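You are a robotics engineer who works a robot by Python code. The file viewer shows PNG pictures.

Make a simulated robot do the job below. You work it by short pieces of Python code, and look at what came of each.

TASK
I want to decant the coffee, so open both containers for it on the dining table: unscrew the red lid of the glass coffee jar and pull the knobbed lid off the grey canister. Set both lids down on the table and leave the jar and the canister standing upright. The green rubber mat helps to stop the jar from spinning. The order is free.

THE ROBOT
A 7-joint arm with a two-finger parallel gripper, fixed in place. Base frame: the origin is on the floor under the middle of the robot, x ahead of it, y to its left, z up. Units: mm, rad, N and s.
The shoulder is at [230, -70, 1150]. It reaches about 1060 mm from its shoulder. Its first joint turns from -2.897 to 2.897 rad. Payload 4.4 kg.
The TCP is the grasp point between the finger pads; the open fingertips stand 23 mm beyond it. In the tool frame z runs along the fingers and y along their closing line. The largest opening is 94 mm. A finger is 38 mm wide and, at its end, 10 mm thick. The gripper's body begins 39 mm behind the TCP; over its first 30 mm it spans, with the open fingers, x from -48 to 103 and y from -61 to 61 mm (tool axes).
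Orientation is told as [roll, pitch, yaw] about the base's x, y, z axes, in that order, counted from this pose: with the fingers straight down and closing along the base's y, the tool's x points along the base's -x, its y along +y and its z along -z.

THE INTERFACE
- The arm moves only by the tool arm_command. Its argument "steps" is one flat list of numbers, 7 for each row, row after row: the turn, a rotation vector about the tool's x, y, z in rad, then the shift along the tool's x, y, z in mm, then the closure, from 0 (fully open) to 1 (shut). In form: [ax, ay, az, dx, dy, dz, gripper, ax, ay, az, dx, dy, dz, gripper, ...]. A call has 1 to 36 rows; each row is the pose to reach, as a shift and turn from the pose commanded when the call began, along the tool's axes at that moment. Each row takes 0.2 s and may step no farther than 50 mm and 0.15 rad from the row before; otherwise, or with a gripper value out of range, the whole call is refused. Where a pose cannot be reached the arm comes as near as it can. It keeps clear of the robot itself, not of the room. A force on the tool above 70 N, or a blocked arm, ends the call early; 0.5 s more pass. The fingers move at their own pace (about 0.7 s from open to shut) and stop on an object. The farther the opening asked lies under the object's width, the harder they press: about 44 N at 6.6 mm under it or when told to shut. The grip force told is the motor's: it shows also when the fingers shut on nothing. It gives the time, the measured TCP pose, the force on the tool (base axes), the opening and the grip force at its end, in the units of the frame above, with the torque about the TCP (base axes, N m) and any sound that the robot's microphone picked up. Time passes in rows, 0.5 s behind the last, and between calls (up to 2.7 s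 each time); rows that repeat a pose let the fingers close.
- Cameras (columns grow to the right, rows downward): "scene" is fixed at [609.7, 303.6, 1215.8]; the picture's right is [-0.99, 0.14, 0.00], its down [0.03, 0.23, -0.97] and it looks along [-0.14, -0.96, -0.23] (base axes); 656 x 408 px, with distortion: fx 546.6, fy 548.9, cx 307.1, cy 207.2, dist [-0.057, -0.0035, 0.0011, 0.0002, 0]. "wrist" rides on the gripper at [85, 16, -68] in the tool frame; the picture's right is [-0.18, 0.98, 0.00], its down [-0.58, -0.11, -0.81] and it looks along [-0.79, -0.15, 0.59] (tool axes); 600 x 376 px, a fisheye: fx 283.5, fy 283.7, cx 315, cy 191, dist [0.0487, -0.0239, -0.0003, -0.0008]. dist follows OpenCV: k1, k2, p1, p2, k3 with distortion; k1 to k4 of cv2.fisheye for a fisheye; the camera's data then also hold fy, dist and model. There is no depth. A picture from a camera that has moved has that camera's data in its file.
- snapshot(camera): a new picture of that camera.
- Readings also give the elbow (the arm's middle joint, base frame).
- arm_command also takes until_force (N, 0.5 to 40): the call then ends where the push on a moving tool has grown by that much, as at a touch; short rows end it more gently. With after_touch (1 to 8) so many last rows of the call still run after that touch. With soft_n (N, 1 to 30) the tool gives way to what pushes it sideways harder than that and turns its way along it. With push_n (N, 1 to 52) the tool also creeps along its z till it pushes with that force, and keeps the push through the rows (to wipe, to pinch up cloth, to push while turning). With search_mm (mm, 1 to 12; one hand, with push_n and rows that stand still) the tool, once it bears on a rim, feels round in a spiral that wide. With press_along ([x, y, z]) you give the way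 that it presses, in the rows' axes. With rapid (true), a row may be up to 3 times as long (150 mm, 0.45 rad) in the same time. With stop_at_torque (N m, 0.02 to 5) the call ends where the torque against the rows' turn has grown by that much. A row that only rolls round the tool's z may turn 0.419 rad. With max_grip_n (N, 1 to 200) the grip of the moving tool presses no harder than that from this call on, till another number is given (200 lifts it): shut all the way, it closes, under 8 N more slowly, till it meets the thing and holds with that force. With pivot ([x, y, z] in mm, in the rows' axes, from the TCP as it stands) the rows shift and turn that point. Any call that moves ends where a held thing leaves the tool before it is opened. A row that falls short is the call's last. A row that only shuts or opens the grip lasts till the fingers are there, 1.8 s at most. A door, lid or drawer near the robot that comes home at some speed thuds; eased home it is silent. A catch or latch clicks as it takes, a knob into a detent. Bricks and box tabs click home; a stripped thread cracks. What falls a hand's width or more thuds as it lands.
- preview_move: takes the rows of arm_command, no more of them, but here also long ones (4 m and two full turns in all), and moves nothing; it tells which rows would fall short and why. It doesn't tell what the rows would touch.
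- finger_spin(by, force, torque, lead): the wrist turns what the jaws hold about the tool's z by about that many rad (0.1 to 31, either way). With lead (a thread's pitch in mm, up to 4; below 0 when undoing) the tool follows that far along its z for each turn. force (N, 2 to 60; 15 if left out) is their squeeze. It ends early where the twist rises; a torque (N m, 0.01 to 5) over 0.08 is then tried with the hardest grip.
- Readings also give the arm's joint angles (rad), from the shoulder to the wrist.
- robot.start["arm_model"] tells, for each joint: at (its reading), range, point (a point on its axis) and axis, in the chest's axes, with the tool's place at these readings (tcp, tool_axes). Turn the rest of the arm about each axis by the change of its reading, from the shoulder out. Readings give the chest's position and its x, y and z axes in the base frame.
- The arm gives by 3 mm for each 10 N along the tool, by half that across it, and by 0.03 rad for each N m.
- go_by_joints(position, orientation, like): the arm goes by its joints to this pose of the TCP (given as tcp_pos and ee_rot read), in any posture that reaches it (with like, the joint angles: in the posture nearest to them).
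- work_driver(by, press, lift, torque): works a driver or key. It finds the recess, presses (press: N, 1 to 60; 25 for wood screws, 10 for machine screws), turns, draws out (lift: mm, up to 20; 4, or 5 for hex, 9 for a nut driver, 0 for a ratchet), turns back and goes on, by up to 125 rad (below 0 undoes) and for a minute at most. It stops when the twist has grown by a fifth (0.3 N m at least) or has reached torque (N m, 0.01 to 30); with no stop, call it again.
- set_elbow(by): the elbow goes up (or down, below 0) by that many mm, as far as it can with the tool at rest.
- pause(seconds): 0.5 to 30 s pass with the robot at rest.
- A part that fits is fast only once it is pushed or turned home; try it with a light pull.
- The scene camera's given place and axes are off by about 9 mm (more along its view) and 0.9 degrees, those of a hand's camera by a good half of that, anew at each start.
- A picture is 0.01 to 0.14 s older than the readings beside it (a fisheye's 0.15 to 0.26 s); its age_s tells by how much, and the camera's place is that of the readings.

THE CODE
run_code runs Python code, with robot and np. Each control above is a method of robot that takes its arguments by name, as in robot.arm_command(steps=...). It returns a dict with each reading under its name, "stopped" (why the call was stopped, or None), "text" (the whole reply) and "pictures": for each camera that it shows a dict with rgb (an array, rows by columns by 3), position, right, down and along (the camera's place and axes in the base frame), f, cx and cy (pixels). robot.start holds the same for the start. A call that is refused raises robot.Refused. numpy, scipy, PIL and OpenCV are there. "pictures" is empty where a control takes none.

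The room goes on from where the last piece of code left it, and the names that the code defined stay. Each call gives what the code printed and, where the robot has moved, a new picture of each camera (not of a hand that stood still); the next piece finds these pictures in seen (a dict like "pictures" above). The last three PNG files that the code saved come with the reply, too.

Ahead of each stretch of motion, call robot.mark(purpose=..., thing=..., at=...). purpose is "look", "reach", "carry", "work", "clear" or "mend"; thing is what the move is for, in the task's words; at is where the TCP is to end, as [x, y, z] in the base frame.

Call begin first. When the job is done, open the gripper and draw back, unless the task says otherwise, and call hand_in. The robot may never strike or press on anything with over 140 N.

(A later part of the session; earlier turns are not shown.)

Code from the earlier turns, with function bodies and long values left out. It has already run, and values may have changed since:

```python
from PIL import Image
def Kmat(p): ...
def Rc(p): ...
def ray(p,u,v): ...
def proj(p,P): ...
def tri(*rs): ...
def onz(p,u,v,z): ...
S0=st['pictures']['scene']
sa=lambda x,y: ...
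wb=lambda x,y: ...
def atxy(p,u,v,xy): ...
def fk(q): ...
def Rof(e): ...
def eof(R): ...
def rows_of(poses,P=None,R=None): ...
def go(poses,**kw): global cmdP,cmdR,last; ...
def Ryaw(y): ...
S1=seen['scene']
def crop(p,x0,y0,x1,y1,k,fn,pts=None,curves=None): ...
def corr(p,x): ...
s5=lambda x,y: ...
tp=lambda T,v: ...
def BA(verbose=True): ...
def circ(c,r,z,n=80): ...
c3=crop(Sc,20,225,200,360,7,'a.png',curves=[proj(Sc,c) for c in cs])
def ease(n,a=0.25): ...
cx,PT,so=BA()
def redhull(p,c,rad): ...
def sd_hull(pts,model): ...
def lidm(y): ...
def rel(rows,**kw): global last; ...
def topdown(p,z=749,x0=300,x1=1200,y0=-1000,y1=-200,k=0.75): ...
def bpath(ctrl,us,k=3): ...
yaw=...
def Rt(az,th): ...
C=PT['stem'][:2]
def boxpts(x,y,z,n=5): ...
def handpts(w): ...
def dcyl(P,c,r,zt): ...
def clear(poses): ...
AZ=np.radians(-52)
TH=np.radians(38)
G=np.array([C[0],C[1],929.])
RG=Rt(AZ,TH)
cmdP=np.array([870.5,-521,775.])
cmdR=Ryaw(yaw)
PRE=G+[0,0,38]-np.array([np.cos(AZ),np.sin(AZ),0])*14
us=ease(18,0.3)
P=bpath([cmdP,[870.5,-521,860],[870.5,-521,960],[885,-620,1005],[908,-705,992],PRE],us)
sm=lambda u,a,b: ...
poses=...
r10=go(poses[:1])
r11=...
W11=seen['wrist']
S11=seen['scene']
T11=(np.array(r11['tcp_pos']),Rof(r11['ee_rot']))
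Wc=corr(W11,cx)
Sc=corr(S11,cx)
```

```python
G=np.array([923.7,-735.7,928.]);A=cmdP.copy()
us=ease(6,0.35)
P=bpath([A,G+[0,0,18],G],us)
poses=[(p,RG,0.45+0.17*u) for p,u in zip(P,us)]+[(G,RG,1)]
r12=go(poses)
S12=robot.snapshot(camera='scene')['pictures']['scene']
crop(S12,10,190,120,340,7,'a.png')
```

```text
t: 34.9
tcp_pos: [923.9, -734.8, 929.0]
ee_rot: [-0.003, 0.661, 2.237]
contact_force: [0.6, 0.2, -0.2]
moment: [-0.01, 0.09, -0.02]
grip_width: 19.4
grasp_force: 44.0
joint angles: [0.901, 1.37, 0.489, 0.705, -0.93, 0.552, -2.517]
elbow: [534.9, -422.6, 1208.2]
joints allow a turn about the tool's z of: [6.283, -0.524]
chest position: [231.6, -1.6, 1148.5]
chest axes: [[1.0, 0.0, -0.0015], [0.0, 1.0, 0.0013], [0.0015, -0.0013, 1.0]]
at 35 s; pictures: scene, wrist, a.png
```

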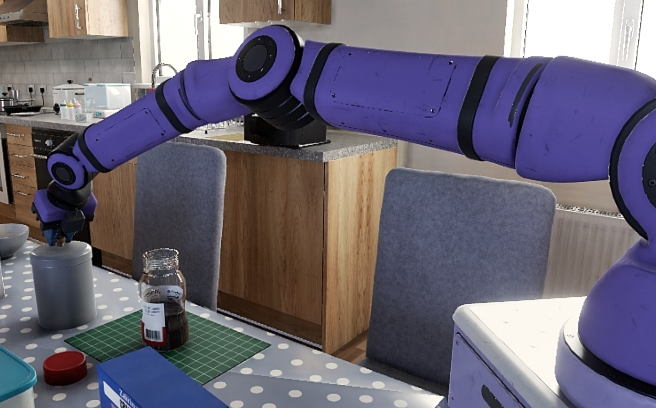

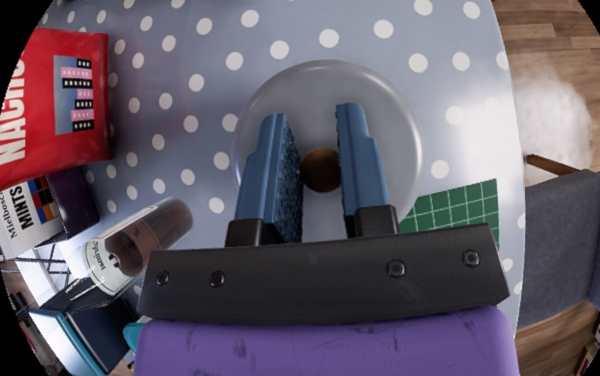

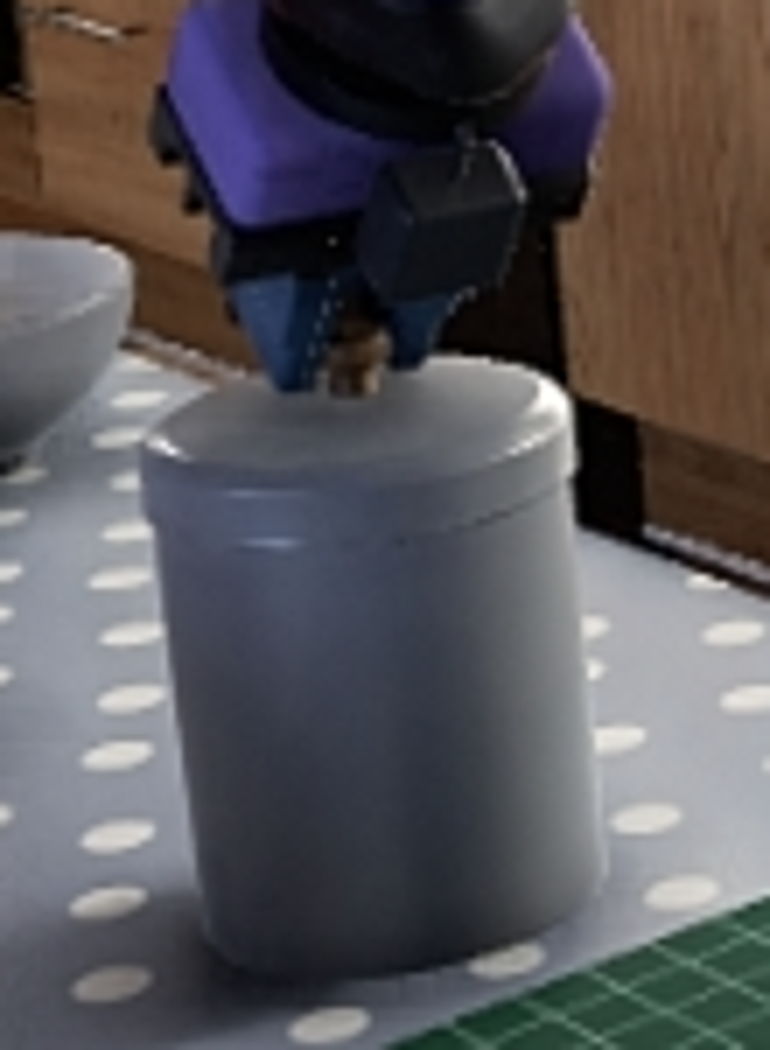

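```python
W12=seen['wrist']
robot.mark(purpose='work',thing='knobbed lid of the grey canister',at=[924,-736,940])
r13=go([(G+[0,0,12*u],RG,1) for u in ease(5,0.3)])
S13=robot.snapshot(camera='scene')['pictures']['scene']
im=np.hstack([p['rgb'][200:340,15:115] for p in (S12,S13)]);Image.fromarray(im).resize((1400,980),Image.BICUBIC).save('a.png')
```

```text
t: 36.2
tcp_pos: [925.6, -736.3, 938.9]
ee_rot: [-0.005, 0.664, 2.234]
contact_force: [-0.8, 0.4, -1.3]
moment: [0.01, 0.03, -0.04]
grip_width: 19.4
grasp_force: 44.0
joint angles: [0.904, 1.354, 0.494, 0.709, -0.925, 0.56, -2.525]
elbow: [533.9, -424.0, 1215.9]
joints allow a turn about the tool's z of: [6.283, -0.524]
chest position: [231.7, -1.7, 1148.5]
chest axes: [[1.0, 0.0, -0.0015], [0.0, 1.0, 0.0013], [0.0015, -0.0013, 1.0]]
heard: pop
at 36 s; pictures: scene, wrist, a.png
```

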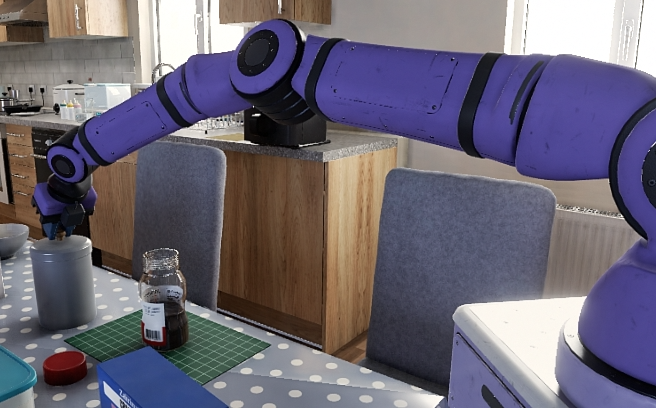

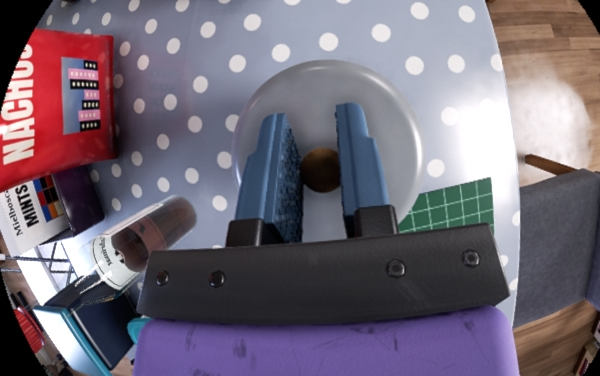

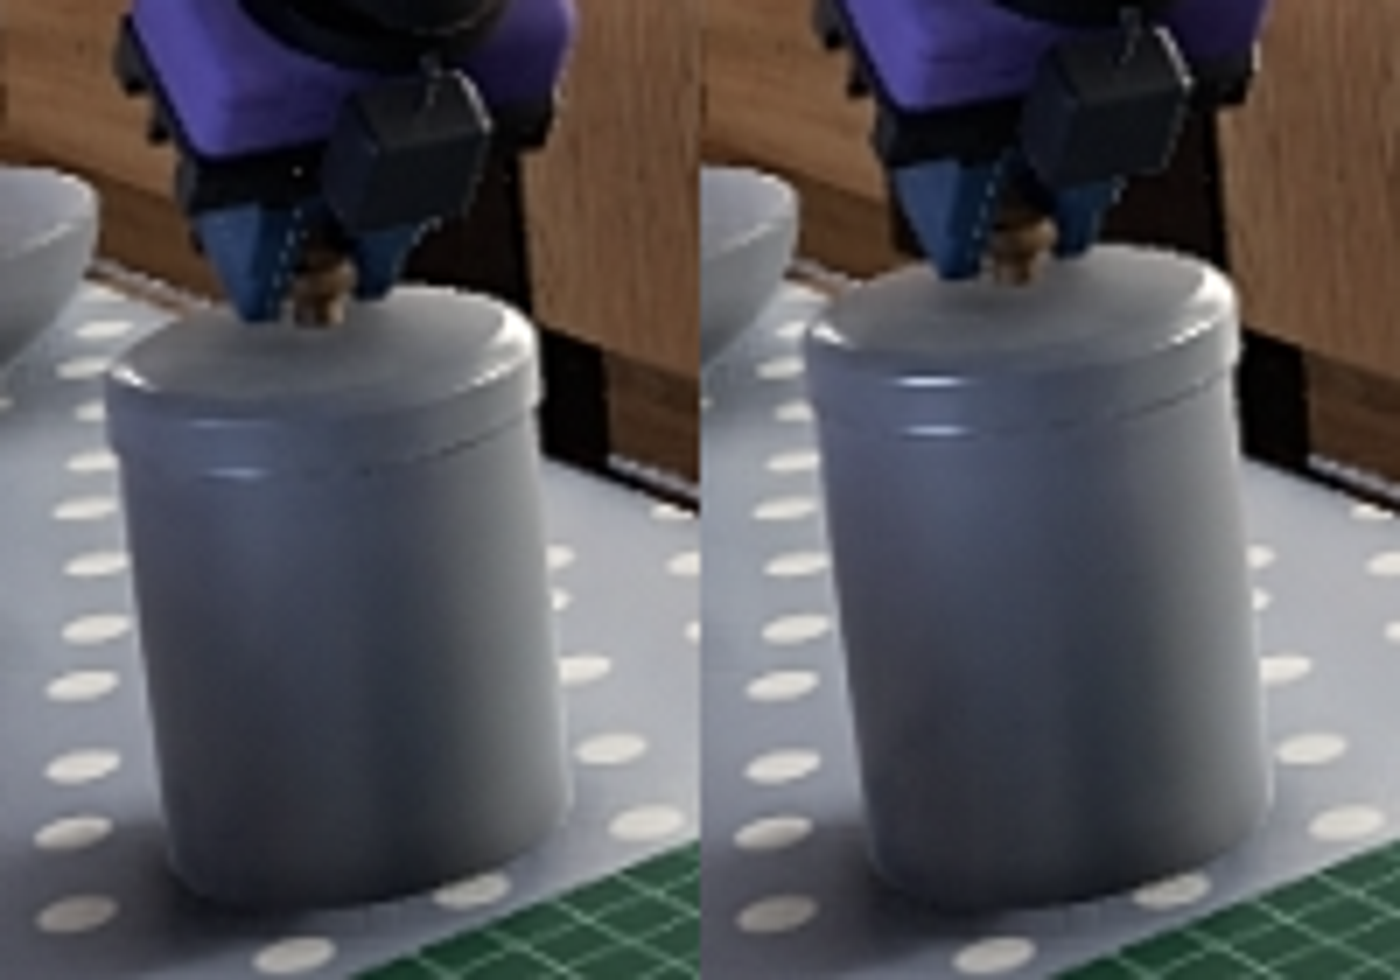

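```python
A=cmdP.copy();D=np.array([540,-440,821.])
us=ease(24,0.35)
P=bpath([A,[A[0],A[1],985],[A[0],A[1],1025],[800,-640,1030],[640,-517,1025],[540,-440,980],[540,-440,890],D],us)
poses=[(p,RG,1) for p in P]
for p in P:
    L=np.r_[circ(p,55,p[2]-61),circ(p,25,p[2]-61)];print(np.round(p),round(dcyl(L,[723,-611],41,918)),round(dcyl(L,[924,-737],54,888)))
t=robot.preview_move(steps=rows_of(poses+[(D-[0,0,20],RG,1)]))['text'];print(t)
ok=min(dcyl(np.r_[circ(p,55,p[2]-61),circ(p,25,p[2]-61)],[723,-611],41,918) for p in P)>30
if 'every row' in t and ok:
    robot.mark(purpose='carry',thing='knobbed lid of the grey canister',at=[540,-440,809])
    r14=go(poses)
```

```text
[ 924. -736.  943.] 140 -6
[ 924. -736.  950.] 140 1
[ 924. -736.  964.] 140 15
[ 923. -735.  982.] 139 33
[ 916. -730. 1004.] 133 55
[ 897. -715. 1019.] 114 70
[ 871. -695. 1025.] 87 76
[ 840. -671. 1027.] 60 78
[ 805. -644. 1028.] 49 90
[ 770. -617. 1028.] 49 117
[ 735. -590. 1027.] 48 152
[ 700. -563. 1025.] 46 190
[ 665. -536. 1021.] 42 230
[ 631. -510. 1014.] 54 270
[ 597. -484. 1002.] 86 309
[ 567. -461.  980.] 120 343
[ 549. -447.  948.] 143 365
[ 543. -442.  915.] 151 373
[ 541. -441.  887.] 154 375
[ 540. -440.  863.] 154 376
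[ 540. -440.  845.] 154 376
[ 540. -440.  831.] 155 376
[ 540. -440.  824.] 155 376
[ 540. -440.  821.] 155 376
every row is in reach
t: 41.4
tcp_pos: [541.0, -440.7, 822.6]
ee_rot: [0.003, 0.661, 2.238]
contact_force: [0.1, -0.1, -1.0]
moment: [-0.01, 0.03, 0.0]
grip_width: 19.4
grasp_force: 44.0
joint angles: [0.206, 1.185, -0.679, 2.356, -0.325, -0.955, -2.265]
elbow: [664.1, -184.1, 1294.5]
joints allow a turn about the tool's z of: [6.283, -1.745]
chest position: [231.5, -1.0, 1148.5]
chest axes: [[1.0, 0.0, -0.0014], [0.0, 1.0, 0.0008], [0.0014, -0.0008, 1.0]]
at 41 s; pictures: scene, wrist
```

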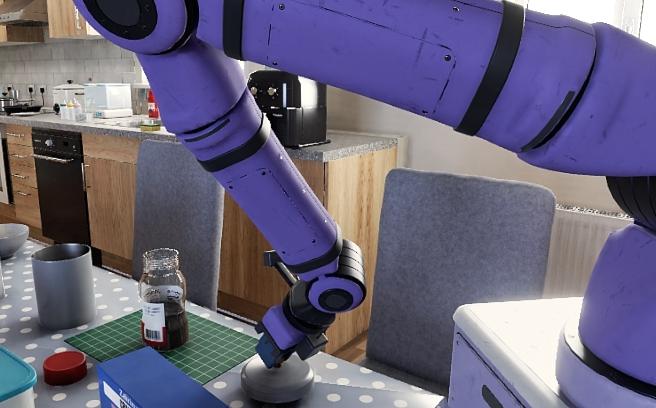

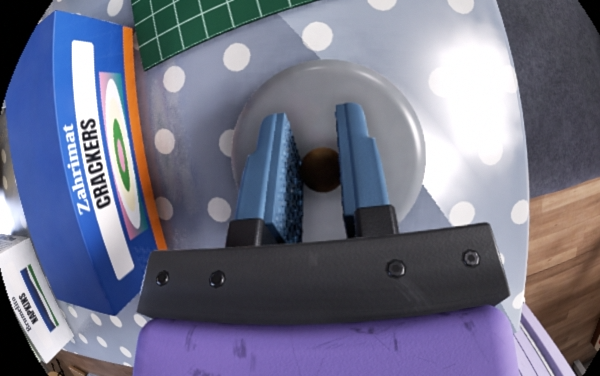

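```python
A=cmdP.copy()
r15=go([(A-[0,0,d],RG,1) for d in (3.5,7,9.5,11.5,13,14.5,16,17.5,19)],until_force=3)
```

```text
t: 43.5
tcp_pos: [540.8, -438.8, 808.8]
ee_rot: [0.002, 0.661, 2.236]
contact_force: [-0.5, -0.2, 0.4]
moment: [0.03, -0.09, 0.01]
grip_width: 19.4
grasp_force: 43.5
joint angles: [0.209, 1.222, -0.665, 2.34, -0.304, -0.974, -2.262]
elbow: [666.2, -190.6, 1278.4]
joints allow a turn about the tool's z of: [6.283, -1.745]
chest position: [231.9, 0.0, 1149.7]
chest axes: [[1.0, 0.0, -0.0014], [0.0, 1.0, 0.0007], [0.0014, -0.0007, 1.0]]
stopped in row 8: the force on the tool changed by as much as was asked; the commanded pose now lies on the row's line, as far along as the tool got
at 43 s; pictures: scene, wrist
```

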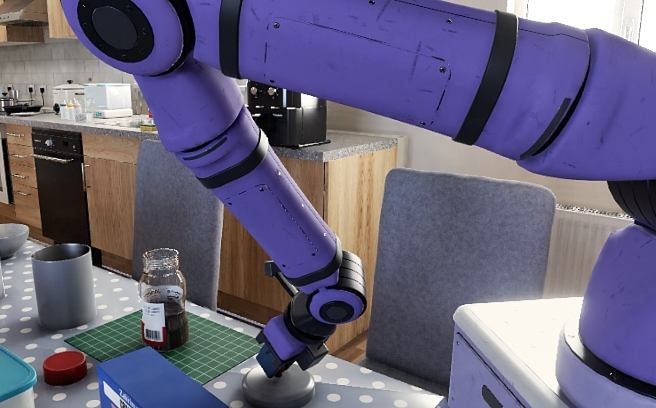

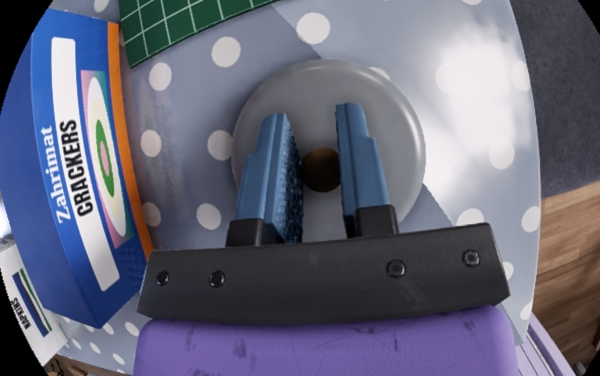

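```python
cmdR=RG;A=cmdP.copy();E=A+[0,0,170]
poses=[(A,RG,0.55)]+[(A+(E-A)*u,RG,0.55*(1-min(1,u*1.6))) for u in ease(8,0.35)]
t=robot.preview_move(steps=rows_of(poses))['text'];print(t)
if 'every row' in t:
    robot.mark(purpose='clear',thing='knobbed lid of the grey canister',at=[float(v) for v in E])
    r16=go(poses)
    S16=robot.snapshot(camera='scene')['pictures']['scene']
    im=np.vstack([p['rgb'][215:408,0:340] for p in (S0,S16)]);Image.fromarray(im).resize((1020,1158),Image.BICUBIC).save('a.png')
```

```text
every row is in reach
t: 46.2
tcp_pos: [538.7, -438.7, 977.5]
ee_rot: [-0.002, 0.665, 2.234]
contact_force: [-0.4, 0.8, -0.1]
moment: [0.02, 0.01, -0.03]
grip_width: 93.9
grasp_force: 0.1
joint angles: [0.129, 0.773, -0.848, 2.471, -0.585, -0.716, -2.248]
elbow: [566.5, -145.9, 1466.5]
joints allow a turn about the tool's z of: [6.283, -1.92]
chest position: [231.8, 0.0, 1149.7]
chest axes: [[1.0, 0.0, -0.0013], [0.0, 1.0, 0.0007], [0.0013, -0.0007, 1.0]]
at 46 s; pictures: scene, wrist, a.png
```

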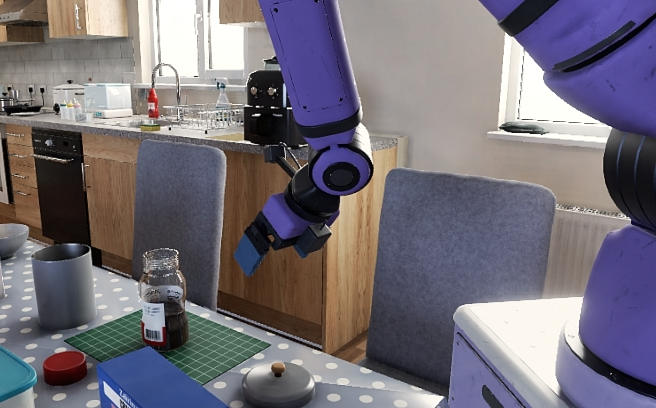

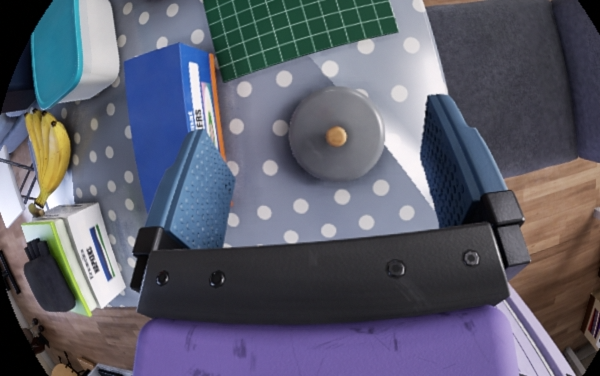

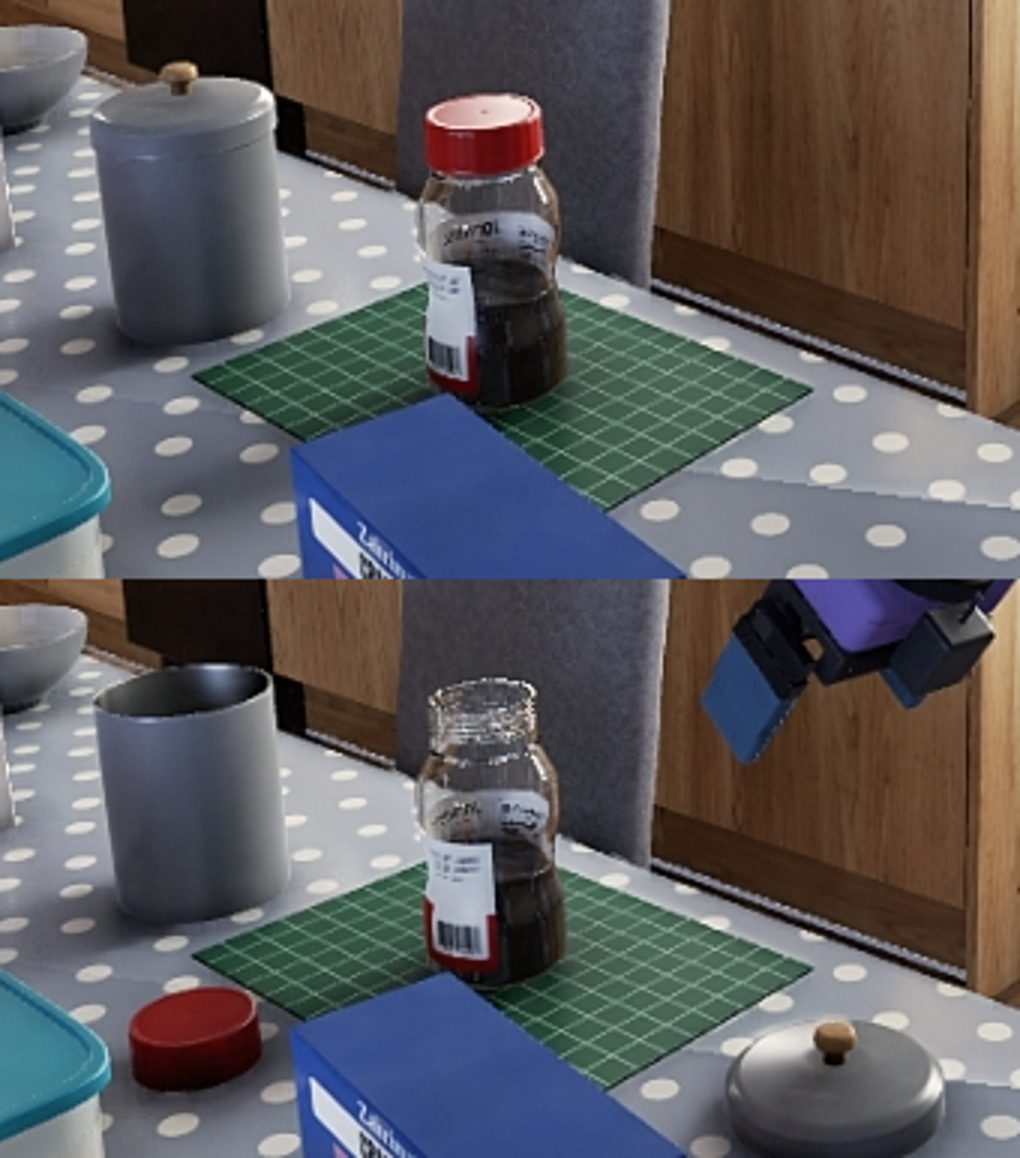

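Request:
hand_in()

```text
Handed in.
```

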